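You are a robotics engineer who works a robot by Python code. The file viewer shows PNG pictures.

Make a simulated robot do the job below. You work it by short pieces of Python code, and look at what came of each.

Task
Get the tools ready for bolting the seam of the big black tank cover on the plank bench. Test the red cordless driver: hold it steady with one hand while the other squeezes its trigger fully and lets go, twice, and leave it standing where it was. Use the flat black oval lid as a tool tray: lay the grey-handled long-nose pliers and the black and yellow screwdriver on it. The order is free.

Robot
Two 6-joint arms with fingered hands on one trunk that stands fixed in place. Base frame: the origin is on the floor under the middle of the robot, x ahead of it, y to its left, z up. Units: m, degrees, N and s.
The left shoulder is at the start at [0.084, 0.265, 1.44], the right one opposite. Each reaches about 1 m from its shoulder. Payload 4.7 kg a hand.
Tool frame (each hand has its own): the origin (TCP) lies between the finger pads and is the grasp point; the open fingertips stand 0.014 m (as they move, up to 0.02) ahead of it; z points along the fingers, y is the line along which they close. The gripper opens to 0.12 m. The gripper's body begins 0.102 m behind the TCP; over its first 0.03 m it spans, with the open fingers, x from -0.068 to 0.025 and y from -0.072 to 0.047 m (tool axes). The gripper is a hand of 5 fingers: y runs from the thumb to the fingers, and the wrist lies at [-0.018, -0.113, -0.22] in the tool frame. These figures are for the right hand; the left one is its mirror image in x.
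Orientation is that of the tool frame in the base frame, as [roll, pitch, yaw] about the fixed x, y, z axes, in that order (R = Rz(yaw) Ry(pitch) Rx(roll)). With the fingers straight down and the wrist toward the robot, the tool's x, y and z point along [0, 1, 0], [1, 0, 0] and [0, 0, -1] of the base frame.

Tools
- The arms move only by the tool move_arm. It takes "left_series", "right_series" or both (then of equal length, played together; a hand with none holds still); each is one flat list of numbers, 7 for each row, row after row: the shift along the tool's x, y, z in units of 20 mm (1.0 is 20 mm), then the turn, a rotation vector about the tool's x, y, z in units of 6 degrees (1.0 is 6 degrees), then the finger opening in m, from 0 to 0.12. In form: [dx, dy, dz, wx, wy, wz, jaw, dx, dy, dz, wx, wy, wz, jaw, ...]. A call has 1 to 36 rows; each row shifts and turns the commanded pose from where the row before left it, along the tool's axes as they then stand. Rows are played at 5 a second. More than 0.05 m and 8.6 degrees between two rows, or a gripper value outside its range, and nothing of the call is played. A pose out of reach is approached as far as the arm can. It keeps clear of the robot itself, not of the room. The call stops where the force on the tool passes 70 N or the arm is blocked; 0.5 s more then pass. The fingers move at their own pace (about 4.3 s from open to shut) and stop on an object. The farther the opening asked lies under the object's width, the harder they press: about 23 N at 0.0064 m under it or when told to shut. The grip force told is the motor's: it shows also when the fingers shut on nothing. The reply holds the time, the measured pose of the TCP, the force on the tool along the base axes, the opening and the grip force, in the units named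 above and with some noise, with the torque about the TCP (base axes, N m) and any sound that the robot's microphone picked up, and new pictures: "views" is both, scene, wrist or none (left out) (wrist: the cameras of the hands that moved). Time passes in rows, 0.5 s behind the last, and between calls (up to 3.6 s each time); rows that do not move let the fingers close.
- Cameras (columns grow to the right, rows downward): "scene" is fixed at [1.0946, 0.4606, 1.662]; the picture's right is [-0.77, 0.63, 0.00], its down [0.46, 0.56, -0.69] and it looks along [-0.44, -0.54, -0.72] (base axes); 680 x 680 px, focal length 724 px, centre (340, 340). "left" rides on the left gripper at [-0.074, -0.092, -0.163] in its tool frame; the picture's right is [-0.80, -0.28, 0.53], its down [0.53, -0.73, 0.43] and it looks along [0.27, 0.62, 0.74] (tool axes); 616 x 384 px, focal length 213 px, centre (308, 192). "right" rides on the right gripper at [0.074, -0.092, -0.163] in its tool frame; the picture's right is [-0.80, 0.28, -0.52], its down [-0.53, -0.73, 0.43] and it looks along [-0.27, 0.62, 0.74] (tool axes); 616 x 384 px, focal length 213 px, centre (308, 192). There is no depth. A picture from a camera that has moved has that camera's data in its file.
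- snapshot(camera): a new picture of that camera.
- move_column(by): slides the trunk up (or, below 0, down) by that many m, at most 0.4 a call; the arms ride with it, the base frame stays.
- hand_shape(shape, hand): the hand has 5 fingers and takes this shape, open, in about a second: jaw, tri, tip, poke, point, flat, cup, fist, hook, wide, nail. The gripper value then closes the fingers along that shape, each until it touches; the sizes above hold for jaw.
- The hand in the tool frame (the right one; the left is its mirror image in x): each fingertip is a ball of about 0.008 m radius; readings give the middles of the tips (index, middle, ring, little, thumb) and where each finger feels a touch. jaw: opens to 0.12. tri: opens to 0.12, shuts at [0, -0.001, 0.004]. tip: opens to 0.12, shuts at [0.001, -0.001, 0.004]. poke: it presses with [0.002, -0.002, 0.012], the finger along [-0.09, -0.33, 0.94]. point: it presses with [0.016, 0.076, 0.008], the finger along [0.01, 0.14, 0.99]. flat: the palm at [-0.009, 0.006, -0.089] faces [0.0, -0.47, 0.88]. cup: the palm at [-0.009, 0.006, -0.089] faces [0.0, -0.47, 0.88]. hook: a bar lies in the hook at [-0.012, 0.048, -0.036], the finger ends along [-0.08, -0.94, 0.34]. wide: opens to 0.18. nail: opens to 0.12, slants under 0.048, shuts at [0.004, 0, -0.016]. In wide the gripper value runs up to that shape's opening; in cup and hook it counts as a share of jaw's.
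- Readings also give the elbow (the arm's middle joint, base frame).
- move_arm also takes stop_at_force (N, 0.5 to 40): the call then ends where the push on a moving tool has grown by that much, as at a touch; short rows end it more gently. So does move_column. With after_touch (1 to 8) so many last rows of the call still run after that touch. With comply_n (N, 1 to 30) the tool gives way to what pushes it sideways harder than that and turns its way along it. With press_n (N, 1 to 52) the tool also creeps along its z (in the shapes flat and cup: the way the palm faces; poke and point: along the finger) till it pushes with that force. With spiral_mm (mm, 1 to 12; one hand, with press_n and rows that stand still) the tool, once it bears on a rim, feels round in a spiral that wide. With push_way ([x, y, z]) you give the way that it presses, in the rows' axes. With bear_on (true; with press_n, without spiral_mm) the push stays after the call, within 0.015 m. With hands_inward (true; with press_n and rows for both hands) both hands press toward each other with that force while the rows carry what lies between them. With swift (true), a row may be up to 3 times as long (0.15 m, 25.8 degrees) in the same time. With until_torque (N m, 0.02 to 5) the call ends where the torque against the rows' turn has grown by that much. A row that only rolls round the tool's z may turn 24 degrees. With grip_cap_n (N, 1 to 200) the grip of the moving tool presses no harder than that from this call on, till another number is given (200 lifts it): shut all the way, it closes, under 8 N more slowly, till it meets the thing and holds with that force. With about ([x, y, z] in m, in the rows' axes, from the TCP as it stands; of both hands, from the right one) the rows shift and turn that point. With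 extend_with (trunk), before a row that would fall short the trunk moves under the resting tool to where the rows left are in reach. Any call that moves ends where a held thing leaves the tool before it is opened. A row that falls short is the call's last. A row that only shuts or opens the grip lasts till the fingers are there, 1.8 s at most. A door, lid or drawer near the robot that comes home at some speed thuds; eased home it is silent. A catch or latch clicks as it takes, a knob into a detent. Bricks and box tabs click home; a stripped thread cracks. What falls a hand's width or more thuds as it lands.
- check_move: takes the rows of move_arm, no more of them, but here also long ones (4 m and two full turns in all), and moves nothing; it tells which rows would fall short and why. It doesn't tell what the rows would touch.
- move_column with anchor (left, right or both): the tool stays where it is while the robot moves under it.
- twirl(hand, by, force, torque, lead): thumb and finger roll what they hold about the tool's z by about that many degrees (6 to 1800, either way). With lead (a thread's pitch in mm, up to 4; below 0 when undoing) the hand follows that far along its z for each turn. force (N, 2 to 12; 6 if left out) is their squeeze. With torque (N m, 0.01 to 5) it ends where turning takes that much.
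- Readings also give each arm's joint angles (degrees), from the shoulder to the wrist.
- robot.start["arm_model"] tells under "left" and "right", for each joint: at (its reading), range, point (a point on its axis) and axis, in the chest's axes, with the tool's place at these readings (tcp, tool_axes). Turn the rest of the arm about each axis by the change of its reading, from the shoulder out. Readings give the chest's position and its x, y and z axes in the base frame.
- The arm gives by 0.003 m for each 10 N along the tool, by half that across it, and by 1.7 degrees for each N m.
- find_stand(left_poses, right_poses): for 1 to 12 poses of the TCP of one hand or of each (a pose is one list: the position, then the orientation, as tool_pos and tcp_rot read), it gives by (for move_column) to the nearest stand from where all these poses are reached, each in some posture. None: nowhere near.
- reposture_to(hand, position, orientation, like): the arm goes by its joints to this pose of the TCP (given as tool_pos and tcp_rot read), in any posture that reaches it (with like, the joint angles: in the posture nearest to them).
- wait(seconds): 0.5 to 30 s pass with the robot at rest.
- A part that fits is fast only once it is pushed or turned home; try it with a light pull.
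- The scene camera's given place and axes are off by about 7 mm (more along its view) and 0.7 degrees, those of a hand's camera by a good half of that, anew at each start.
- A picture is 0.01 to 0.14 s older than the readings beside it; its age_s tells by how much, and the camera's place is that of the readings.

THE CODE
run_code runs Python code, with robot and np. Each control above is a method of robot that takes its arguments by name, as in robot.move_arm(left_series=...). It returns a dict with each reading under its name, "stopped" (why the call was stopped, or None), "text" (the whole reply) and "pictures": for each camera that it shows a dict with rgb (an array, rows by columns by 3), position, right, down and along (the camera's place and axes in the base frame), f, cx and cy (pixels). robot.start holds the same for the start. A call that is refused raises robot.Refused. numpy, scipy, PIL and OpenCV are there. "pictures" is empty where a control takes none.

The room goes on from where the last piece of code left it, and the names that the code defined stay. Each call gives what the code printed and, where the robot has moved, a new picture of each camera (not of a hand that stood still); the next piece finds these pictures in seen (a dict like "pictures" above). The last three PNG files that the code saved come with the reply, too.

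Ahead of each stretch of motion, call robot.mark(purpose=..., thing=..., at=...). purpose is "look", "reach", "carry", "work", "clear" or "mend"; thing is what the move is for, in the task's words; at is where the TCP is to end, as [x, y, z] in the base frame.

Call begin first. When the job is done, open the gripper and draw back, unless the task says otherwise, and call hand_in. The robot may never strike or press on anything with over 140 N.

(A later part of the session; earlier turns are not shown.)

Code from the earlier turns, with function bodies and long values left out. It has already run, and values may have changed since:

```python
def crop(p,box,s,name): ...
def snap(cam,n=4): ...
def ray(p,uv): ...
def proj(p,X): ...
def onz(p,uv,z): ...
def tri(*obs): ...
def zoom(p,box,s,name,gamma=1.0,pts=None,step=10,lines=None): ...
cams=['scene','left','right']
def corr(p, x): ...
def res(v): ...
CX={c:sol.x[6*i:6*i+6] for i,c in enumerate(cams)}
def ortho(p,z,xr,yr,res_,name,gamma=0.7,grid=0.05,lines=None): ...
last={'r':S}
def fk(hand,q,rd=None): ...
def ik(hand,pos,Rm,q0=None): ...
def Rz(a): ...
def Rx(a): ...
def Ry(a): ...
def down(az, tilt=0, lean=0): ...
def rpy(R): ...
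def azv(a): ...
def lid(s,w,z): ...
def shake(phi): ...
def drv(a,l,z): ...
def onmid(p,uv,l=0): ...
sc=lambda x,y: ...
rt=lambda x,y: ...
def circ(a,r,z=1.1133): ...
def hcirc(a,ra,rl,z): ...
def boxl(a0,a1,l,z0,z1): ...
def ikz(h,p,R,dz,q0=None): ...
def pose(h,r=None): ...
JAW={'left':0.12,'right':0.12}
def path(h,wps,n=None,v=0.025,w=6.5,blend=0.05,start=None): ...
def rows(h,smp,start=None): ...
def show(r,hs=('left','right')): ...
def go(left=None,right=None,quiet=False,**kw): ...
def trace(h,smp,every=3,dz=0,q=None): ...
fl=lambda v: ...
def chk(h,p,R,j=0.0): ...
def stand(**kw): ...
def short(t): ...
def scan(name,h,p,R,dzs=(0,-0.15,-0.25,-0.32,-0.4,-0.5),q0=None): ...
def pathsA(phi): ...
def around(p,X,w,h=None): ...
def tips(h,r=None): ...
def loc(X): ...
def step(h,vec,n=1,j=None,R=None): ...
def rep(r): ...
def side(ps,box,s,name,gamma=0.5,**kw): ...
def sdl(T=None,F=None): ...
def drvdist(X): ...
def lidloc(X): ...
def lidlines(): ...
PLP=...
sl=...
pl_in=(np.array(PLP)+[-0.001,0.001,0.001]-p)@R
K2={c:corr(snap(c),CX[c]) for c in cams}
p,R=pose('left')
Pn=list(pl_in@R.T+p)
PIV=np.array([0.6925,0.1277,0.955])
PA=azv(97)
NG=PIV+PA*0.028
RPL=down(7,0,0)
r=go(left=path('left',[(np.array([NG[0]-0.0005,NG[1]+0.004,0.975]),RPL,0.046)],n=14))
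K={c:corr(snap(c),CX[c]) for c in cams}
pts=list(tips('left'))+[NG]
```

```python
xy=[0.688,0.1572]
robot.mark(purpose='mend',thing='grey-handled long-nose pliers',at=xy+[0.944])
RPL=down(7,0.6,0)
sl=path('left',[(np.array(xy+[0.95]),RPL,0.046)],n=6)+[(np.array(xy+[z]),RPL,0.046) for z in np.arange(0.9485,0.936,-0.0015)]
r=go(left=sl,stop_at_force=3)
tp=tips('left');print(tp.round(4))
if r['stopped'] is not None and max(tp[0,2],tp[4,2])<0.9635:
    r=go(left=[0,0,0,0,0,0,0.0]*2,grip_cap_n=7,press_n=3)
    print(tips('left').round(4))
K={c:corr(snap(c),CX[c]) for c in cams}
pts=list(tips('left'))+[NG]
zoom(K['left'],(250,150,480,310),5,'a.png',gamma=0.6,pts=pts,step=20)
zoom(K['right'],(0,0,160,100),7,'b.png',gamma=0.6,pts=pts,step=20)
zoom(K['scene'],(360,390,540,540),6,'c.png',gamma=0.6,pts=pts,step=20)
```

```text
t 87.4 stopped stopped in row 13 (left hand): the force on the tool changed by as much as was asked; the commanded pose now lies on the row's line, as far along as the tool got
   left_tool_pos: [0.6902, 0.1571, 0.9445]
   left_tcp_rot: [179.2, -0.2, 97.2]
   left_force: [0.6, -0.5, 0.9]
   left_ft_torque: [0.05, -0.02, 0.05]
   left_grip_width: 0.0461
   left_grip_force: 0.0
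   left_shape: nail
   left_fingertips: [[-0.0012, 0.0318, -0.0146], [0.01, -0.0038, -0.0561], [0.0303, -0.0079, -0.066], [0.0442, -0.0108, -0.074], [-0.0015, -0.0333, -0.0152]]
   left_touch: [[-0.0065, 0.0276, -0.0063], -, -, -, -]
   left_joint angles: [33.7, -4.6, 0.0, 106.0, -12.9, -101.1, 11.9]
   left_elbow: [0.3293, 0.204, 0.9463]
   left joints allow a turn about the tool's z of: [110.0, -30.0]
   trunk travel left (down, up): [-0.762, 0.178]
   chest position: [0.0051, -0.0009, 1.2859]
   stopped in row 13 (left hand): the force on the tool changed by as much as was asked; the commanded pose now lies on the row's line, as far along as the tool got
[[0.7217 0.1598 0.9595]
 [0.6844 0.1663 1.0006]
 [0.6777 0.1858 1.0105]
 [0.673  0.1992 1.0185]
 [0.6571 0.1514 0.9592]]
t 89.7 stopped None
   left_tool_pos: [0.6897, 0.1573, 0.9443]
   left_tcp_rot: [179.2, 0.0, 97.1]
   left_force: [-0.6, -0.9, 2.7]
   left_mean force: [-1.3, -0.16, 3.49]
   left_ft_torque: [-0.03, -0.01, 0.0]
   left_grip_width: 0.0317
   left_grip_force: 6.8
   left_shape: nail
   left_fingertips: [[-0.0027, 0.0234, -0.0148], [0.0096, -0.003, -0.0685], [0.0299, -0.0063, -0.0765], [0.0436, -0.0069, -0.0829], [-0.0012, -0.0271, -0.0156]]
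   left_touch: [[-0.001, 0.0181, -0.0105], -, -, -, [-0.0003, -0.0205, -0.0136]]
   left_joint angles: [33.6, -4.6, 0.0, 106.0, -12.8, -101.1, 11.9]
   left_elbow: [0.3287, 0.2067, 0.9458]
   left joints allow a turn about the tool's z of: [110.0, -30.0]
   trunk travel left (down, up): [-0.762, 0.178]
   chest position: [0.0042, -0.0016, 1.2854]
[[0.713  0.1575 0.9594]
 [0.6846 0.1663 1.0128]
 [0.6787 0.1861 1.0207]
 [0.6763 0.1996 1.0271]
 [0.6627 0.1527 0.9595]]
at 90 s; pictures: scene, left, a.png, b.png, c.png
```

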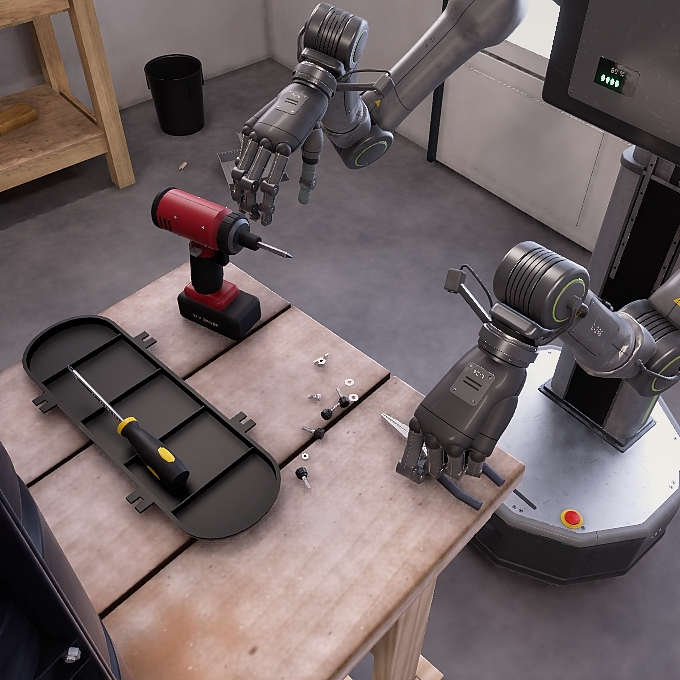

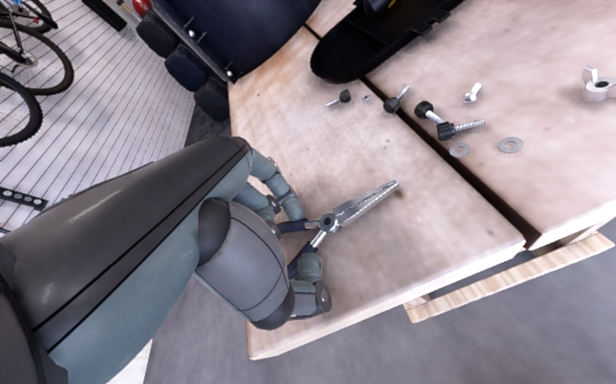

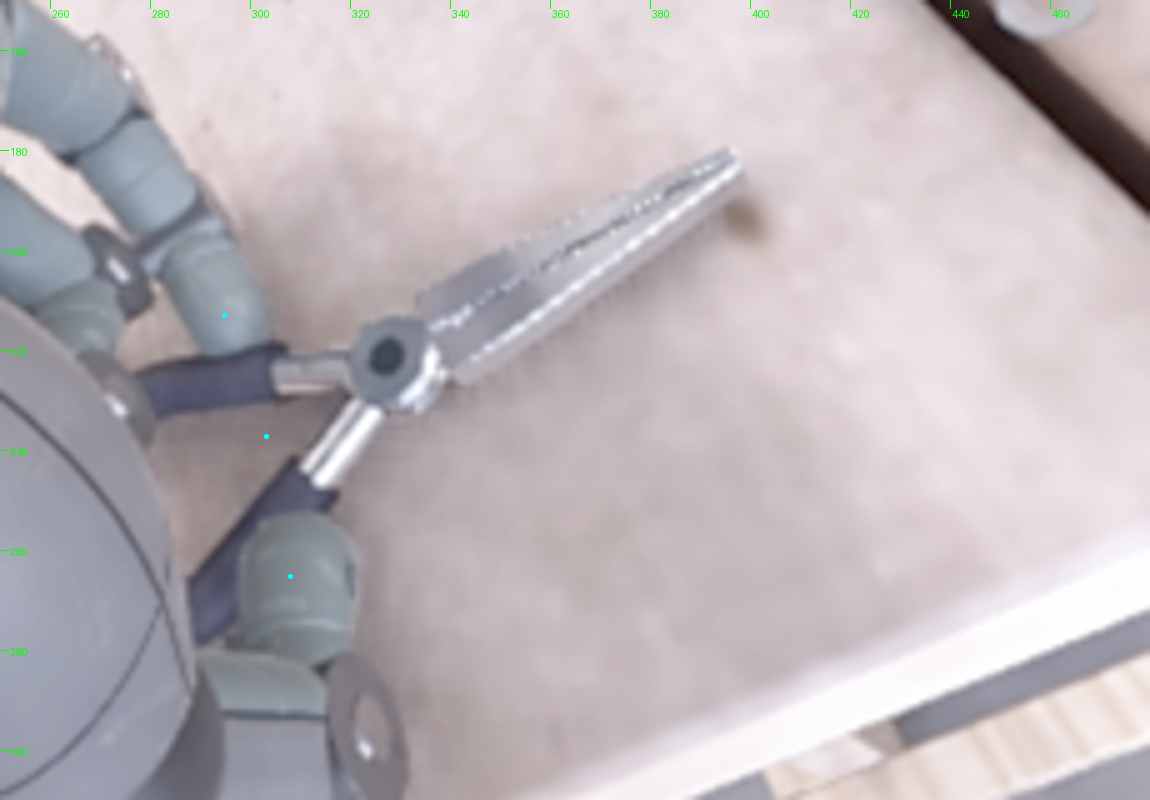

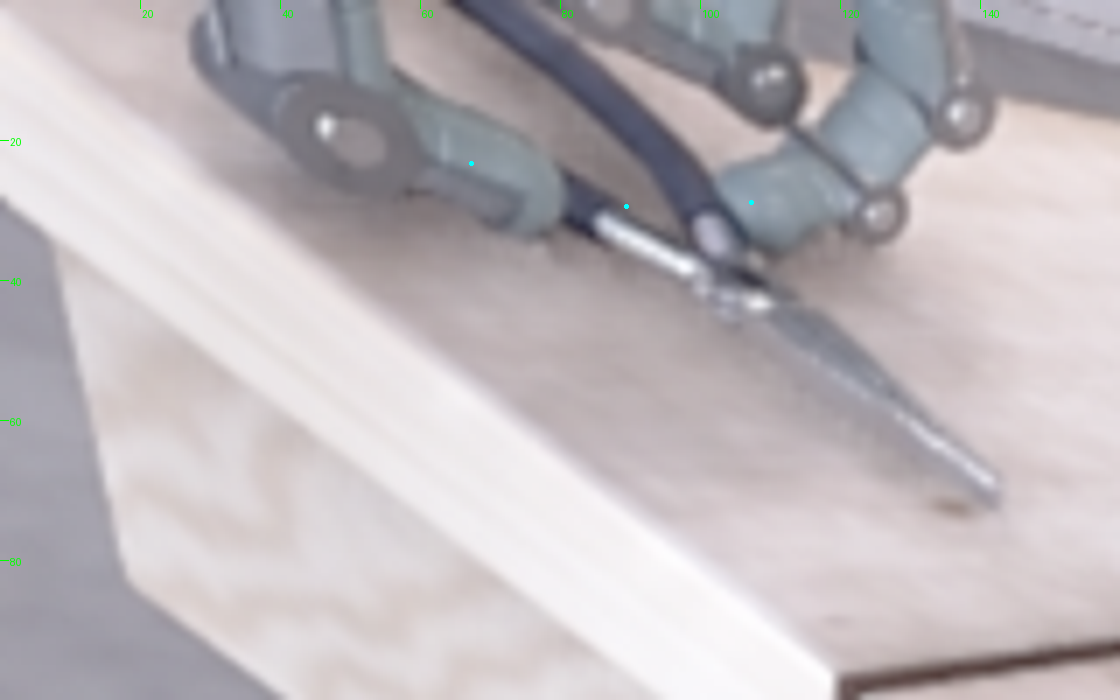

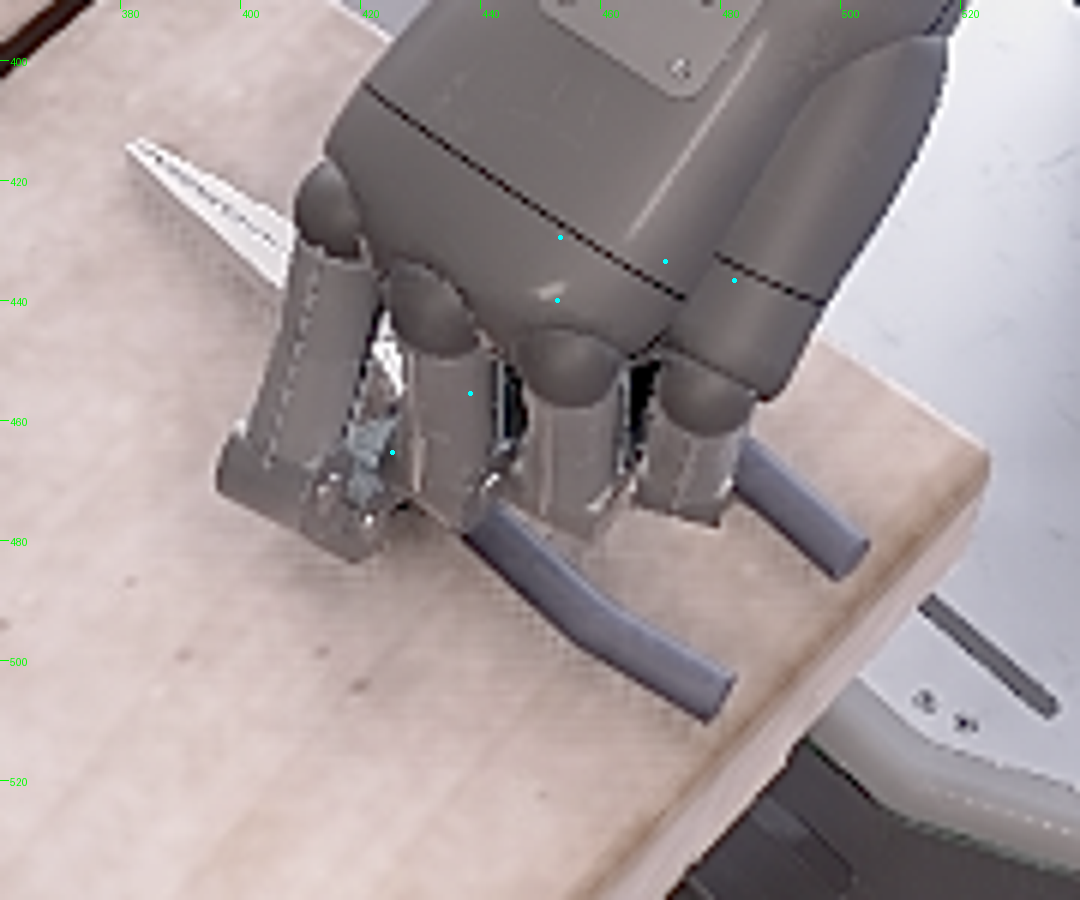

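```python
p,R=pose('left'); pl_in=(np.array(PLP)+[-0.0012,0.002,0.001]-p)@R
robot.mark(purpose='carry',thing='grey-handled long-nose pliers',at=fl(lid(-0.105,-0.02,0.956)))
r=go(left=step('left',[0,0,0.005],1)+step('left',[0,0,0.016],2))
K2={c:corr(snap(c),CX[c]) for c in cams}
p,R=pose('left');Pn=list(pl_in@R.T+p)
zoom(K2['left'],(250,150,480,310),5,'a.png',gamma=0.6,pts=list(tips('left'))+Pn,step=20)
zoom(K2['right'],(0,0,160,100),7,'b.png',gamma=0.6,pts=list(tips('left'))+Pn,step=20)
zoom(K2['scene'],(360,390,540,540),6,'c.png',gamma=0.6,pts=list(tips('left'))+Pn,step=20)
```

```text
t 90.9 stopped None
   left_tool_pos: [0.6885, 0.1594, 0.9621]
   left_tcp_rot: [179.3, 0.0, 97.2]
   left_force: [-0.4, -0.4, -0.8]
   left_ft_torque: [0.0, -0.02, 0.0]
   left_grip_width: 0.0312
   left_grip_force: 7.1
   left_shape: nail
   left_fingertips: [[-0.0032, 0.023, -0.0157], [0.0096, -0.003, -0.0685], [0.03, -0.0052, -0.077], [0.0436, -0.0069, -0.0829], [-0.0025, -0.0263, -0.0158]]
   left_touch: [[0.0005, 0.0168, -0.0108], -, -, -, [0.0006, -0.0194, -0.0091]]
   left_joint angles: [35.4, -3.9, 0.0, 107.2, -12.3, -104.0, 12.1]
   left_elbow: [0.3409, 0.2105, 0.9517]
   left joints allow a turn about the tool's z of: [110.0, -50.0]
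   trunk travel left (down, up): [-0.762, 0.178]
   chest position: [0.0056, -0.0014, 1.2841]
at 91 s; pictures: scene, left, a.png, b.png, c.png
```

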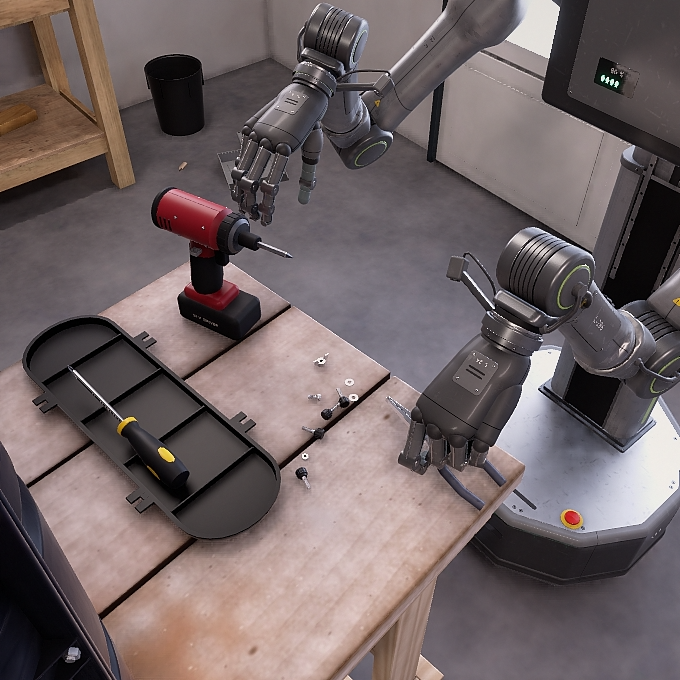

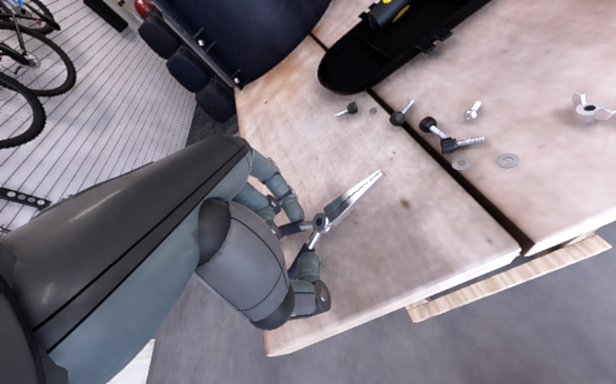

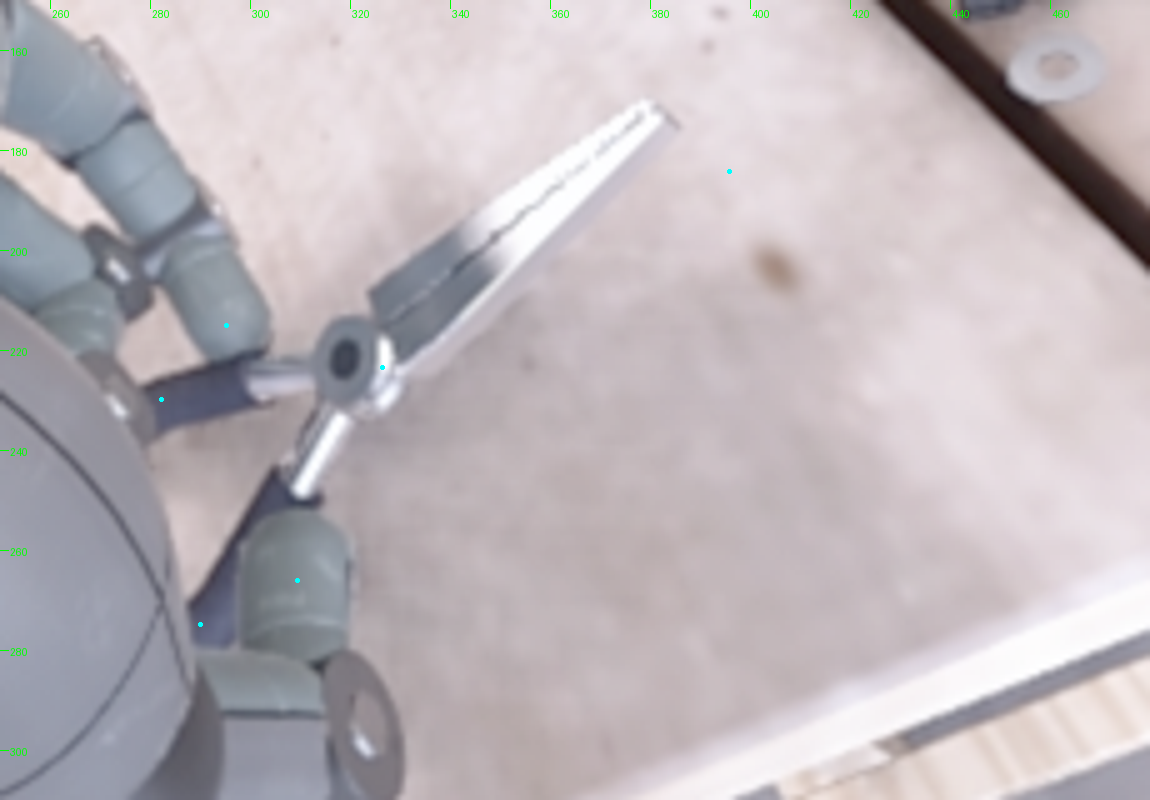

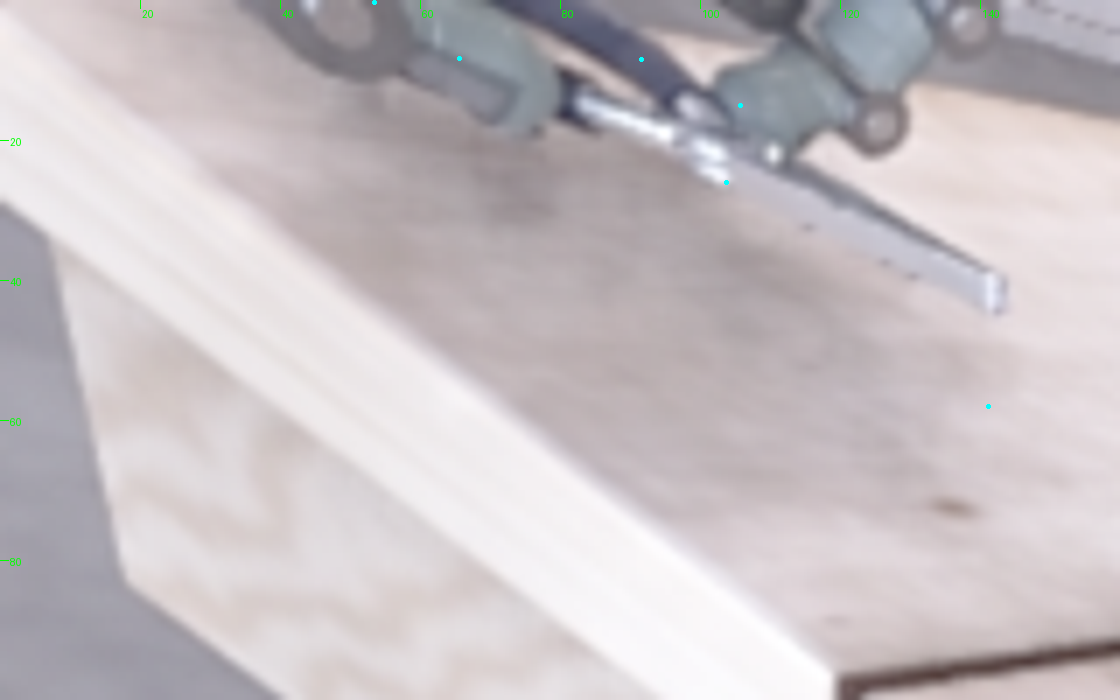

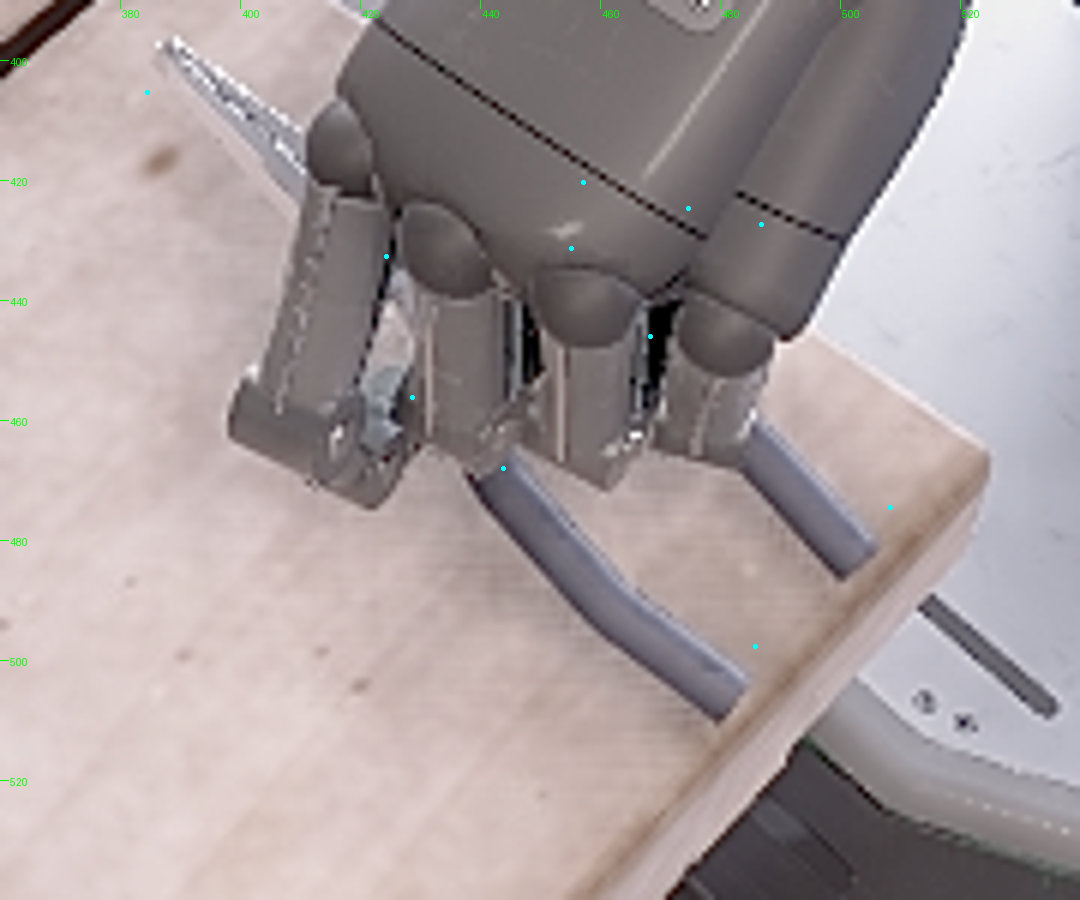

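```python
t0=tri((K['left'],(250+738/5,150+163/5)),(K['right'],(995/7,495/7)),(K['scene'],(360+131/6,390+146/6)))
t1=tri((K2['left'],(250+662/5,150+113/5)),(K2['right'],(995/7,294/7)),(K2['scene'],(360+165/6,390+44/6)))
print(t0,t1)
pv=tri((K2['left'],(250+345/5,150+359/5)),(K2['right'],(712/7,140/7)));print(pv)
for nm,uv0,uv1 in(('far',(722,701),(735,703)),('near',(854,563),(860,563))):
    e0=onz(K['scene'],(360+uv0[0]/6,390+uv0[1]/6),0.9555); d0=np.linalg.norm(e0-t0[0])
    print(nm,e0.round(4),round(d0,4),[(z,onz(K2['scene'],(360+uv1[0]/6,390+uv1[1]/6),z).round(4)[:2],round(np.linalg.norm(onz(K2['scene'],(360+uv1[0]/6,390+uv1[1]/6),z)-t1[0]),4)) for z in(0.9555,0.959,0.963)])
print(tips('left')[[0,4]].round(4))
```

```text
(array([0.6996, 0.0673, 0.9559]), [[-0.8, -1.0], [-0.5, 0.3], [-0.1, -0.3]]) (array([0.6995, 0.0745, 0.9953]), [[-0.5, -0.4], [-0.5, 0.1], [-0.3, -0.2]])
(array([0.6917, 0.1355, 0.9821]), [[-0.0, 0.7], [0.6, 0.1]])
far [0.7024 0.234  0.9555] 0.1668 [(0.9555, array([0.7009, 0.2359]), np.float64(0.1662)), (0.959, array([0.7028, 0.237 ]), np.float64(0.1665)), (0.963, array([0.705 , 0.2383]), np.float64(0.167))]
near [0.661  0.2297 0.9555] 0.1669 [(0.9555, array([0.6601, 0.2304]), np.float64(0.1657)), (0.959, array([0.6623, 0.2316]), np.float64(0.1654)), (0.963, array([0.6647, 0.2329]), np.float64(0.1653))]
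[[0.7115 0.1591 0.9781]
 [0.6625 0.1536 0.9776]]
at 91 s; pictures: none, as the robot has not moved
```

```python
p,R=pose('left')
robot.mark(purpose='mend',thing='grey-handled long-nose pliers',at=fl([p[0],p[1],0.945]))
r=go(left=step('left',[0,-0.001,-0.014],3)+step('left',[0,0,-0.006],4),stop_at_force=2.5,quiet=True);print(r['stopped'],r['left_tool_pos'])
r=go(left=step('left',[0,0,0.0008],1,j=0.04)+step('left',[0,0,0],1,j=0.048))
print(tips('left')[[0,4]].round(4))
K={c:corr(snap(c),CX[c]) for c in cams}
def tl(): return [[t+0.0075*azv(a) for a in range(0,361,15)] for t in tips('left')[[0,4]]]
ortho(K['left'],0.9555,(0.63,0.75),(0.05,0.26),0.0002,'a.png',grid=0.02,lines=tl())
ortho(K['scene'],0.9555,(0.63,0.75),(0.05,0.26),0.0002,'b.png',grid=0.02,lines=tl())
```

```text
None [0.6895, 0.1563, 0.9442]
t 94.7 stopped None
   left_tool_pos: [0.6887, 0.1574, 0.9434]
   left_tcp_rot: [179.1, -0.1, 97.0]
   left_force: [-0.2, -0.3, 1.8]
   left_ft_torque: [-0.03, 0.01, 0.04]
   left_grip_width: 0.0483
   left_grip_force: 0.0
   left_shape: nail
   left_fingertips: [[-0.0005, 0.0334, -0.0147], [0.0097, -0.0044, -0.0577], [0.0299, -0.0078, -0.0664], [0.0427, -0.0105, -0.0742], [-0.0015, -0.0324, -0.0176]]
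   left_touch: [[-0.0054, 0.0289, -0.0064], -, -, -, -]
   left_joint angles: [33.6, -4.8, 0.0, 106.1, -13.0, -101.1, 11.8]
   left_elbow: [0.3287, 0.2058, 0.9454]
   left joints allow a turn about the tool's z of: [110.0, -30.0]
   trunk travel left (down, up): [-0.762, 0.178]
   chest position: [0.0052, -0.0015, 1.2842]
[[0.7217 0.1609 0.9586]
 [0.6565 0.1519 0.9605]]
at 95 s; pictures: scene, left, a.png, b.png
```

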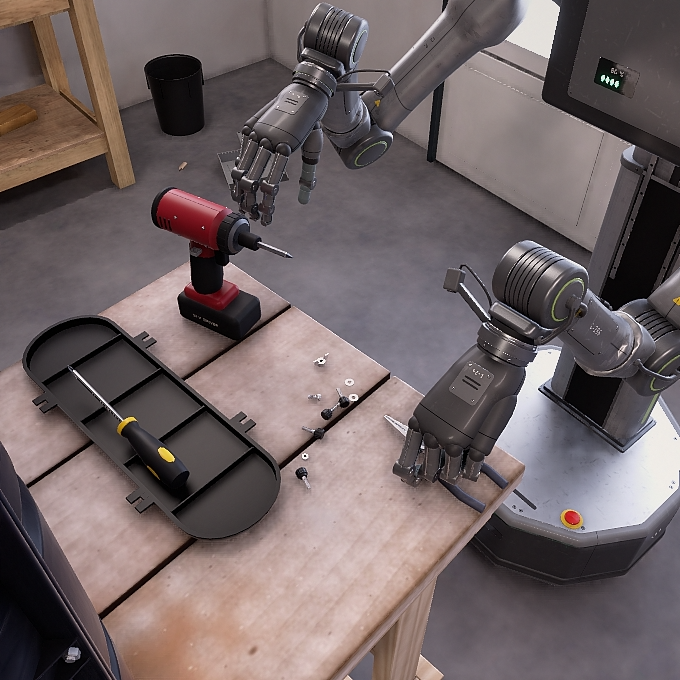

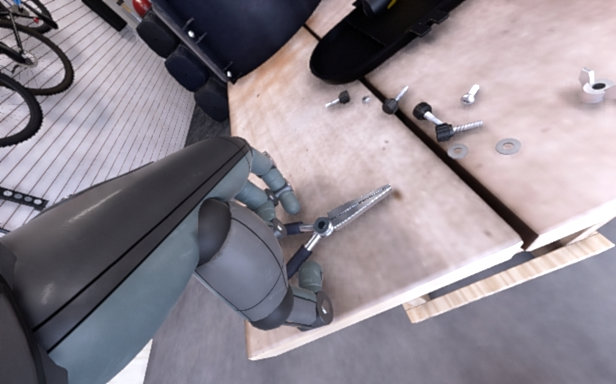

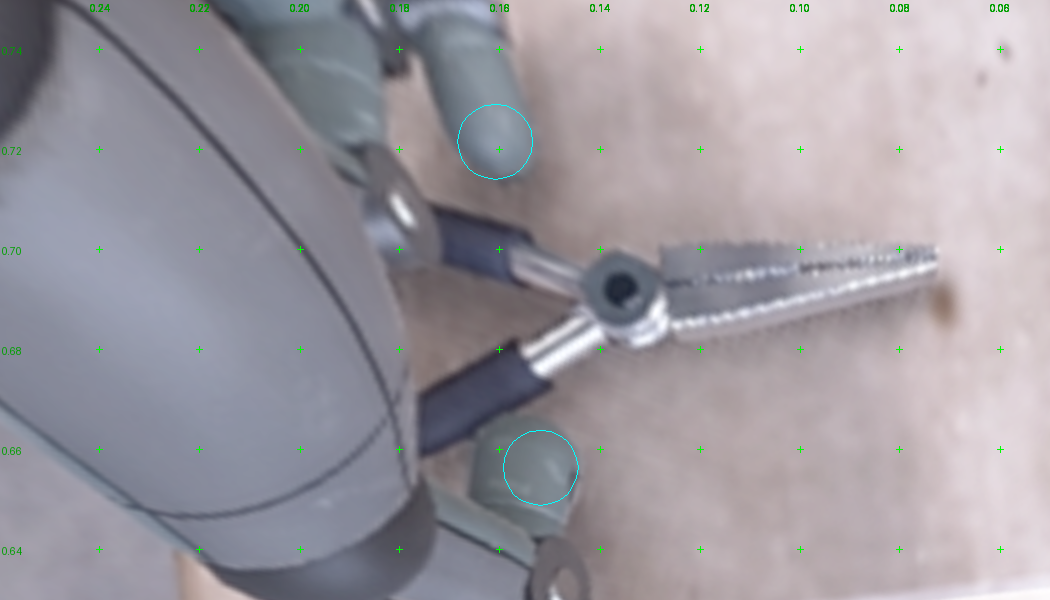

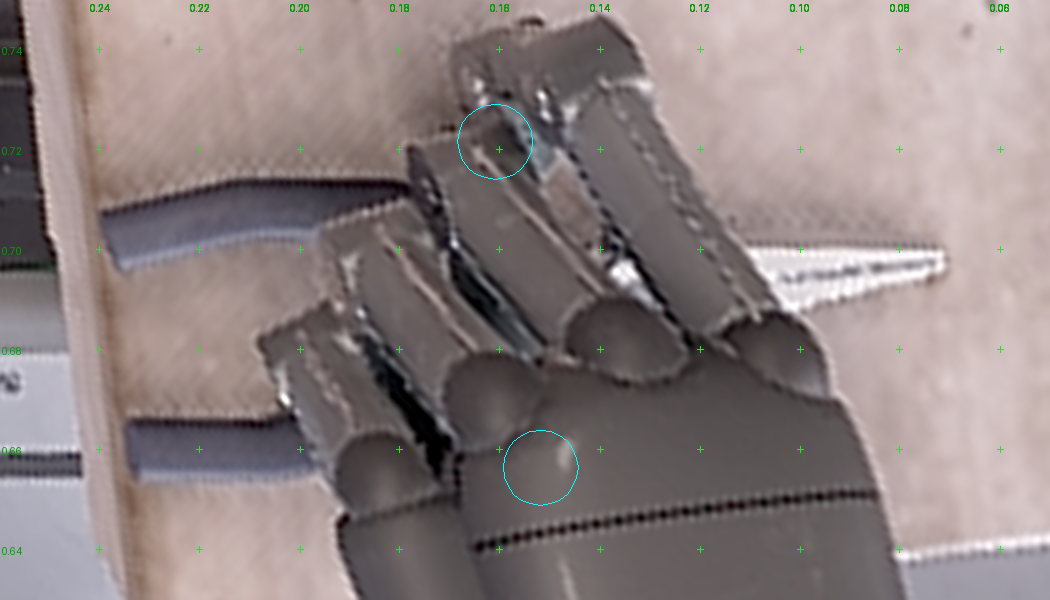

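```python
p,R=pose('left')
robot.mark(purpose='mend',thing='grey-handled long-nose pliers',at=fl(p+[-0.0035,0.019,0]))
r=go(left=step('left',[-0.002,0.005,0.003],1,j=0.0515)+step('left',[-0.0017,0.014,0.0],3,j=0.0515))
tp=tips('left')[[0,4]];print(tp.round(4),(tp.mean(0)-[0.691,0.134,0])@PA)
K={c:corr(snap(c),CX[c]) for c in cams}
ortho(K['left'],0.9555,(0.63,0.75),(0.05,0.26),0.0002,'a.png',grid=0.02,lines=tl())
ortho(K['scene'],0.9555,(0.63,0.75),(0.05,0.26),0.0002,'b.png',grid=0.02,lines=tl())
```

```text
t 96.1 stopped None
   left_tool_pos: [0.6847, 0.1749, 0.948]
   left_tcp_rot: [179.0, -0.1, 97.0]
   left_force: [1.0, -0.8, 2.6]
   left_ft_torque: [0.02, -0.06, -0.02]
   left_grip_width: 0.0517
   left_grip_force: 0.0
   left_shape: nail
   left_fingertips: [[-0.0009, 0.0347, -0.0118], [0.0097, -0.0044, -0.0577], [0.0305, -0.0075, -0.0661], [0.0427, -0.0105, -0.0742], [-0.002, -0.0353, -0.014]]
   left_touch: [[-0.0051, 0.0318, -0.0024], -, -, -, -]
   left_joint angles: [33.1, -2.2, 0.0, 107.9, -10.4, -102.3, 12.1]
   left_elbow: [0.3305, 0.2242, 0.9408]
   left joints allow a turn about the tool's z of: [110.0, -60.0]
   trunk travel left (down, up): [-0.762, 0.178]
   chest position: [0.0059, -0.0016, 1.2848]
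[[0.719  0.1782 0.9604]
 [0.6497 0.1686 0.9614]] 0.03989041450529544
at 96 s; pictures: scene, left, a.png, b.png
```

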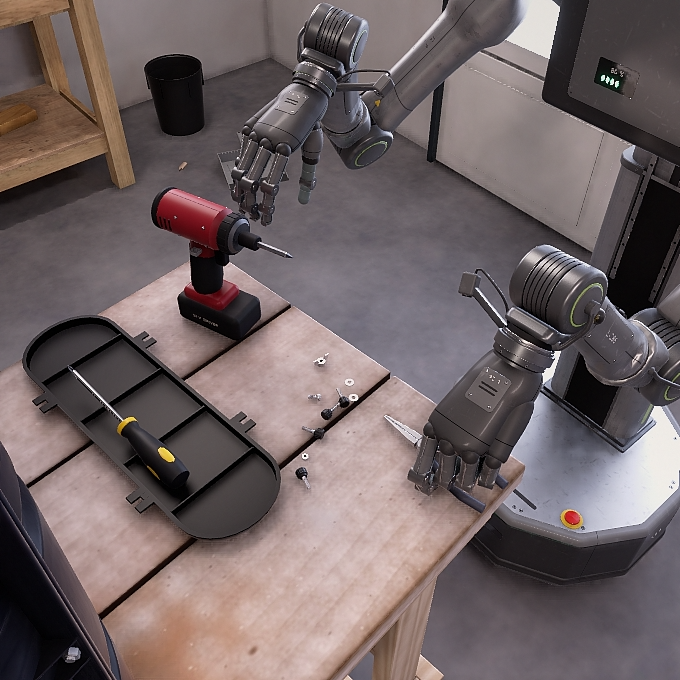

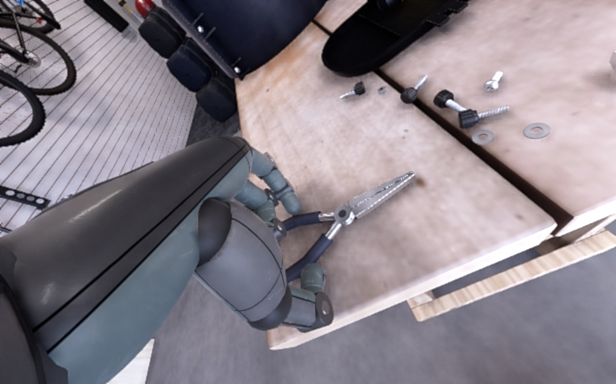

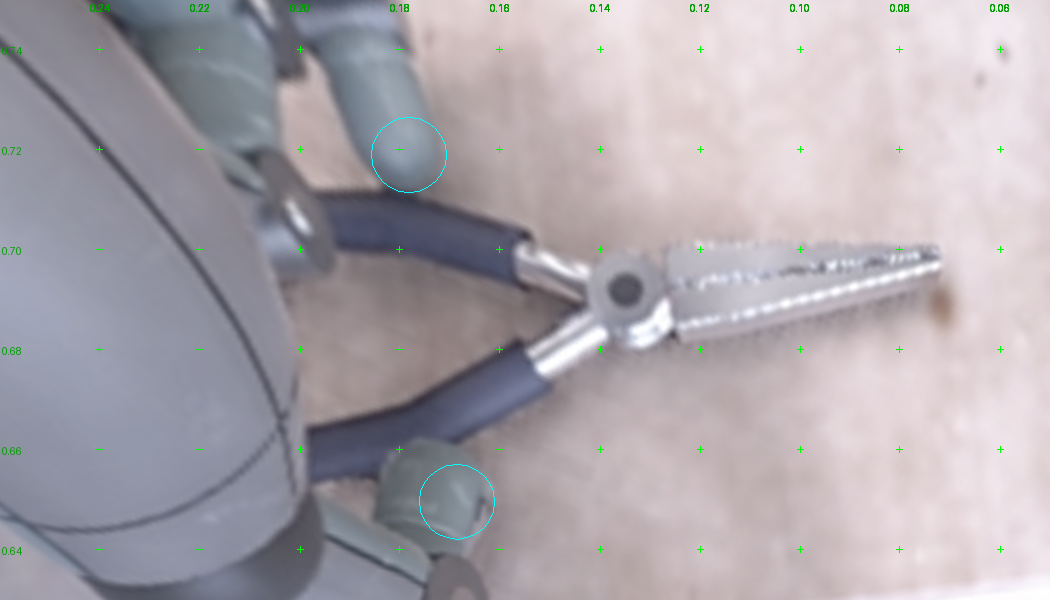

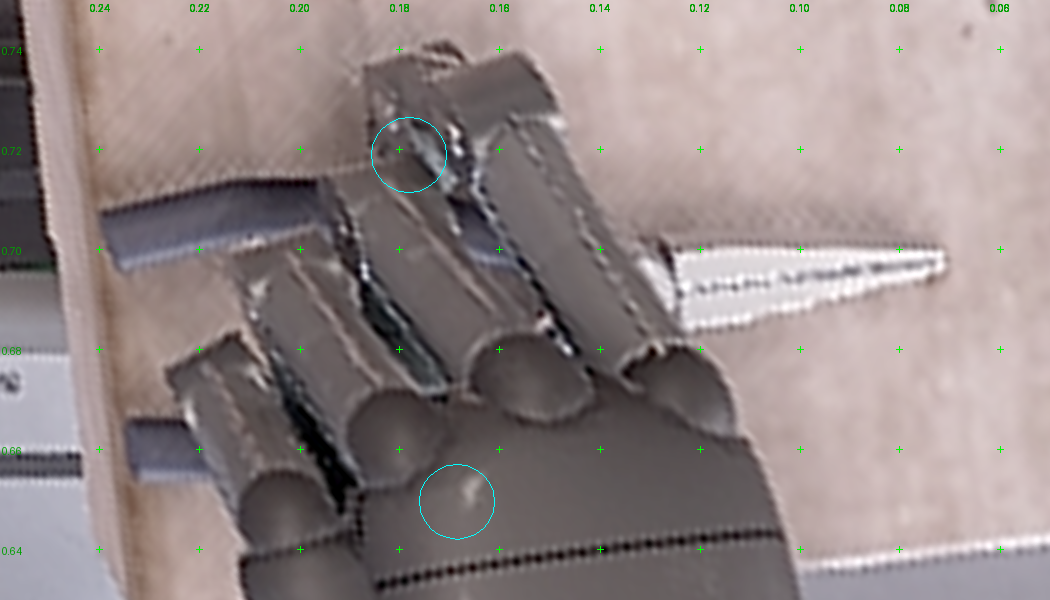

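```python
a=step('left',[0.0003,0.0005,-0.0042],1,j=0.0475); a[3]=-0.8/6
r=go(left=a,quiet=True); print(r['left_tool_pos'],r['left_force'],r['left_grip_width'],r.get('left_touch'),tips('left')[[0,4]].round(4))
r=go(left=[0,0,0,0,0,0,0.0475]*2+[0,0,0,0,0,0,0.0]*2,grip_cap_n=7,press_n=3.5)
tp=tips('left')[[0,4]];print(tp.round(4))
K={c:corr(snap(c),CX[c]) for c in cams}
ortho(K['left'],0.9555,(0.63,0.75),(0.05,0.26),0.0002,'a.png',grid=0.02,lines=tl())
p,R=pose('left'); pl_in=(np.array(PLP)+[-0.002,0.007,0.001]-p)@R
if r['left_grip_force']>5.5 and tp[:,2].max()<0.961 and r['left_grip_width']>0.035:
    robot.mark(purpose='carry',thing='grey-handled long-nose pliers',at=fl(lid(-0.118,-0.02,0.956)))
    r=go(left=step('left',[0,0,0.005],1)+step('left',[0,0,0.016],2))
    K2={c:corr(snap(c),CX[c]) for c in cams}
    p,R=pose('left');Pn=list(pl_in@R.T+p)
    zoom(K2['right'],(0,0,160,100),7,'b.png',gamma=0.6,pts=list(tips('left'))+Pn,step=20)
    zoom(K2['scene'],(360,390,540,540),6,'c.png',gamma=0.6,pts=list(tips('left'))+Pn,step=20)
```

```text
[0.6854, 0.1749, 0.9458] [1.7, 0.8, 4.6] 0.05 [[-0.0033, 0.0271, -0.0067], None, None, None, [0.0017, -0.0237, -0.012]] [[0.7169 0.1782 0.9596]
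 [0.6542 0.1697 0.9594]]
t 98.9 stopped None
   left_tool_pos: [0.686, 0.174, 0.9437]
   left_tcp_rot: [178.4, -0.2, 97.1]
   left_force: [0.1, -0.2, 2.7]
   left_mean force: [0.32, 0.72, 3.1]
   left_ft_torque: [0.04, -0.04, -0.04]
   left_grip_width: 0.0437
   left_grip_force: 7.2
   left_shape: nail
   left_fingertips: [[-0.0023, 0.0313, -0.0149], [0.0097, -0.0035, -0.0693], [0.03, -0.0056, -0.0774], [0.0438, -0.0071, -0.0836], [-0.0017, -0.0305, -0.0169]]
   left_touch: [[0.0003, 0.0262, -0.0133], -, -, -, [0.0011, -0.0243, -0.0142]]
   left_joint angles: [32.5, -2.5, 0.0, 107.8, -10.8, -101.1, 11.9]
   left_elbow: [0.3244, 0.2229, 0.9391]
   left joints allow a turn about the tool's z of: [110.0, -60.0]
   trunk travel left (down, up): [-0.762, 0.178]
   chest position: [0.0058, -0.0014, 1.2848]
[[0.7169 0.1755 0.9595]
 [0.6555 0.1684 0.9597]]
t 99.9 stopped None
   left_tool_pos: [0.6844, 0.1765, 0.964]
   left_tcp_rot: [178.4, -0.2, 97.1]
   left_force: [-0.3, -0.2, -1.3]
   left_ft_torque: [-0.02, 0.04, -0.01]
   left_grip_width: 0.0423
   left_grip_force: 6.5
   left_shape: nail
   left_fingertips: [[-0.002, 0.0299, -0.0144], [0.0097, -0.0035, -0.0693], [0.03, -0.0056, -0.0774], [0.0438, -0.0071, -0.0836], [-0.0017, -0.0305, -0.0169]]
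   left_touch: [[0.0014, 0.0242, -0.0083], -, -, -, [0.0024, -0.0228, -0.0104]]
   left_joint angles: [34.3, -1.7, 0.0, 109.3, -10.3, -104.3, 12.1]
   left_elbow: [0.3376, 0.2258, 0.9474]
   left joints allow a turn about the tool's z of: [110.0, -50.0]
   trunk travel left (down, up): [-0.762, 0.178]
   chest position: [0.0064, -0.0013, 1.2848]
at 100 s; pictures: scene, left, a.png, b.png, c.png
```

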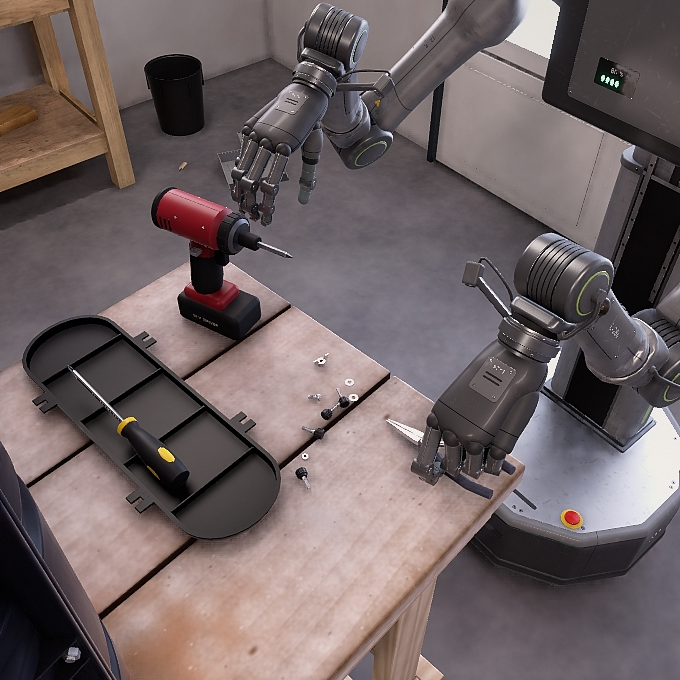

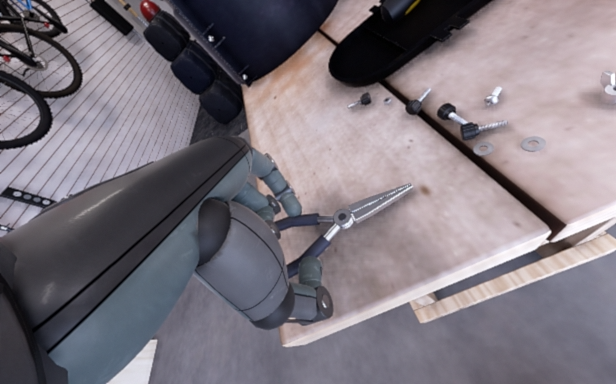

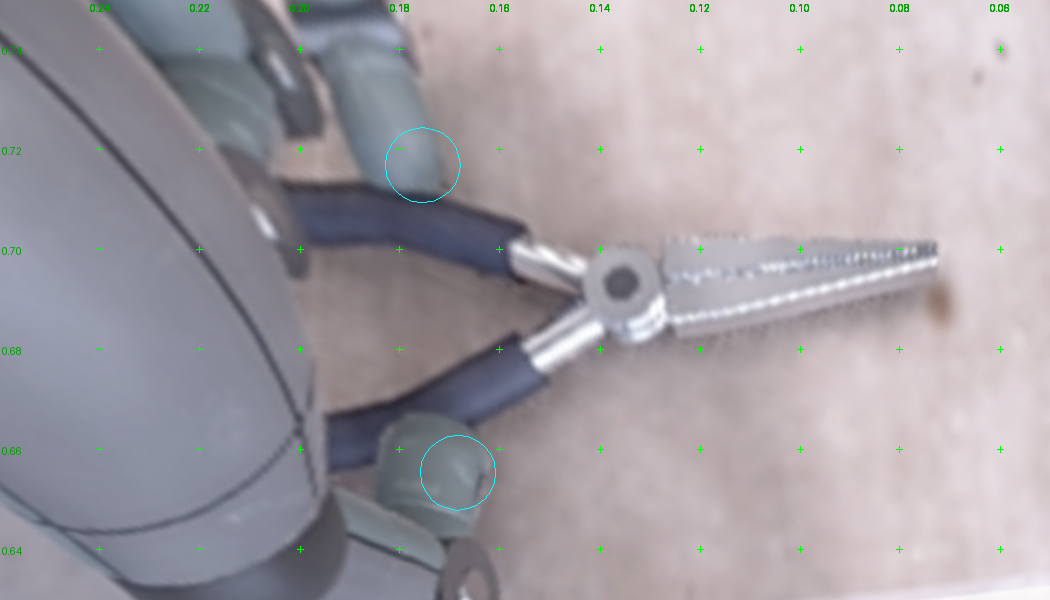

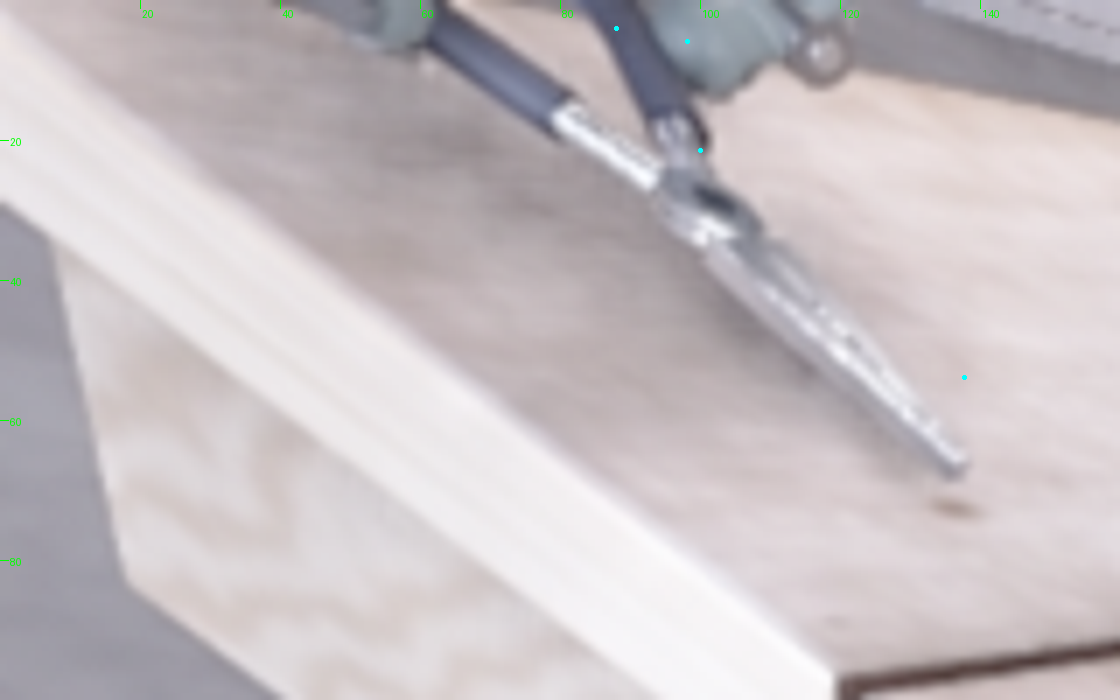

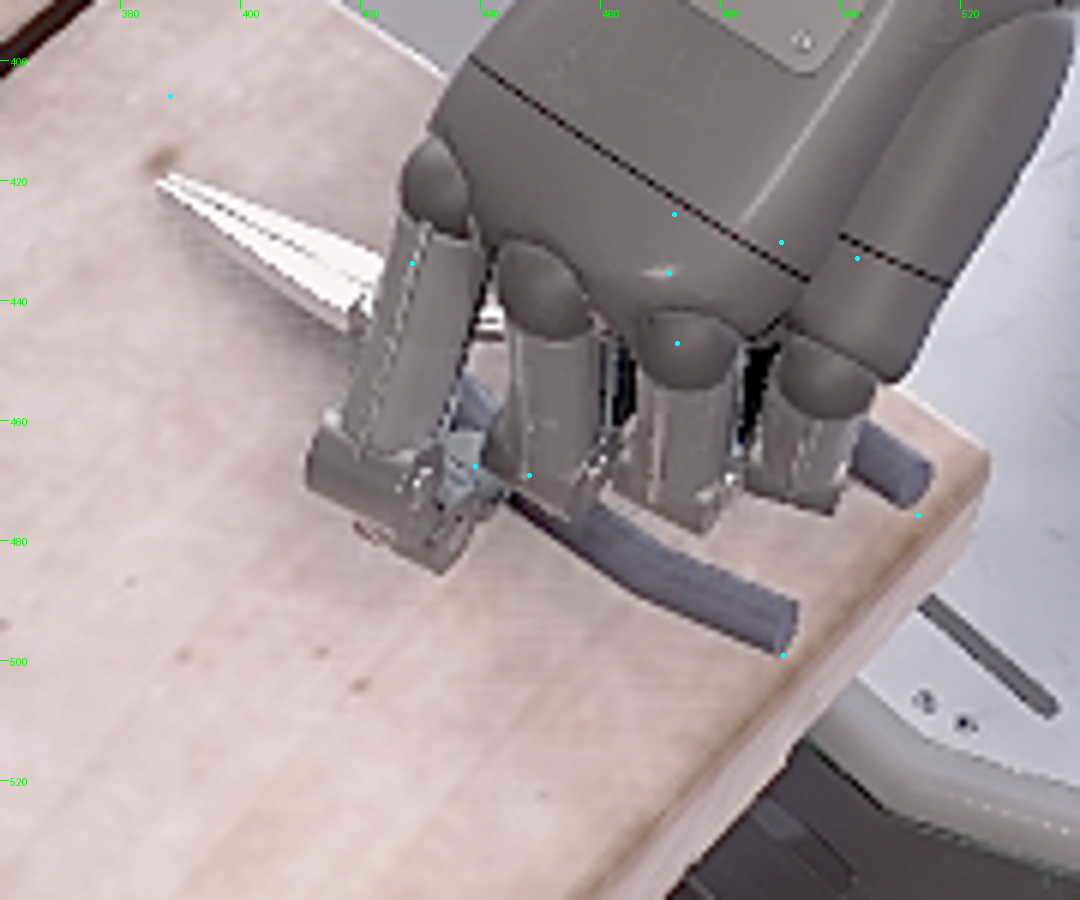

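```python
print(tri((K2['left'],(412.5,184.7)),(K2['right'],(957/7,465/7)),(K2['scene'],(360+164/6,390+179/6))))
r=go(left=step('left',[0.002,-0.003,0.012],2)+step('left',[0.003,-0.006,0.014],2))
K2={c:corr(snap(c,2),CX[c]) for c in cams}
p,R=pose('left');Pn=list(pl_in@R.T+p)
zoom(K2['left'],(250,150,480,310),5,'a.png',gamma=0.6,pts=list(tips('left'))+Pn,step=20)
zoom(K2['right'],(0,0,160,100),7,'b.png',gamma=0.6,pts=list(tips('left'))+Pn,step=20)
zoom(K2['scene'],(360,390,540,540),6,'c.png',gamma=0.6,pts=list(tips('left'))+Pn,step=20)
```

```text
(array([0.6995, 0.0775, 0.9552]), [[-1.0, -0.5], [-0.3, 0.4], [-0.0, -0.4]])
t 101.1 stopped None
   left_tool_pos: [0.6902, 0.1666, 0.9882]
   left_tcp_rot: [178.5, -0.2, 97.2]
   left_force: [0.3, -0.1, -1.1]
   left_ft_torque: [-0.04, 0.01, -0.03]
   left_grip_width: 0.0404
   left_grip_force: 6.8
   left_shape: nail
   left_fingertips: [[-0.0025, 0.0291, -0.0145], [0.0104, -0.0029, -0.0697], [0.03, -0.0056, -0.0774], [0.0438, -0.0071, -0.0836], [-0.003, -0.0288, -0.017]]
   left_touch: [[0.0035, 0.0243, -0.0079], -, -, -, [0.0005, -0.0215, -0.01]]
   left_joint angles: [37.4, -1.9, 0.0, 109.0, -10.7, -107.2, 12.6]
   left_elbow: [0.3541, 0.2194, 0.9612]
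   left joints allow a turn about the tool's z of: [110.0, -50.0]
   trunk travel left (down, up): [-0.762, 0.178]
   chest position: [0.0057, -0.0011, 1.2853]
at 101 s; pictures: scene, left, a.png, b.png, c.png
```

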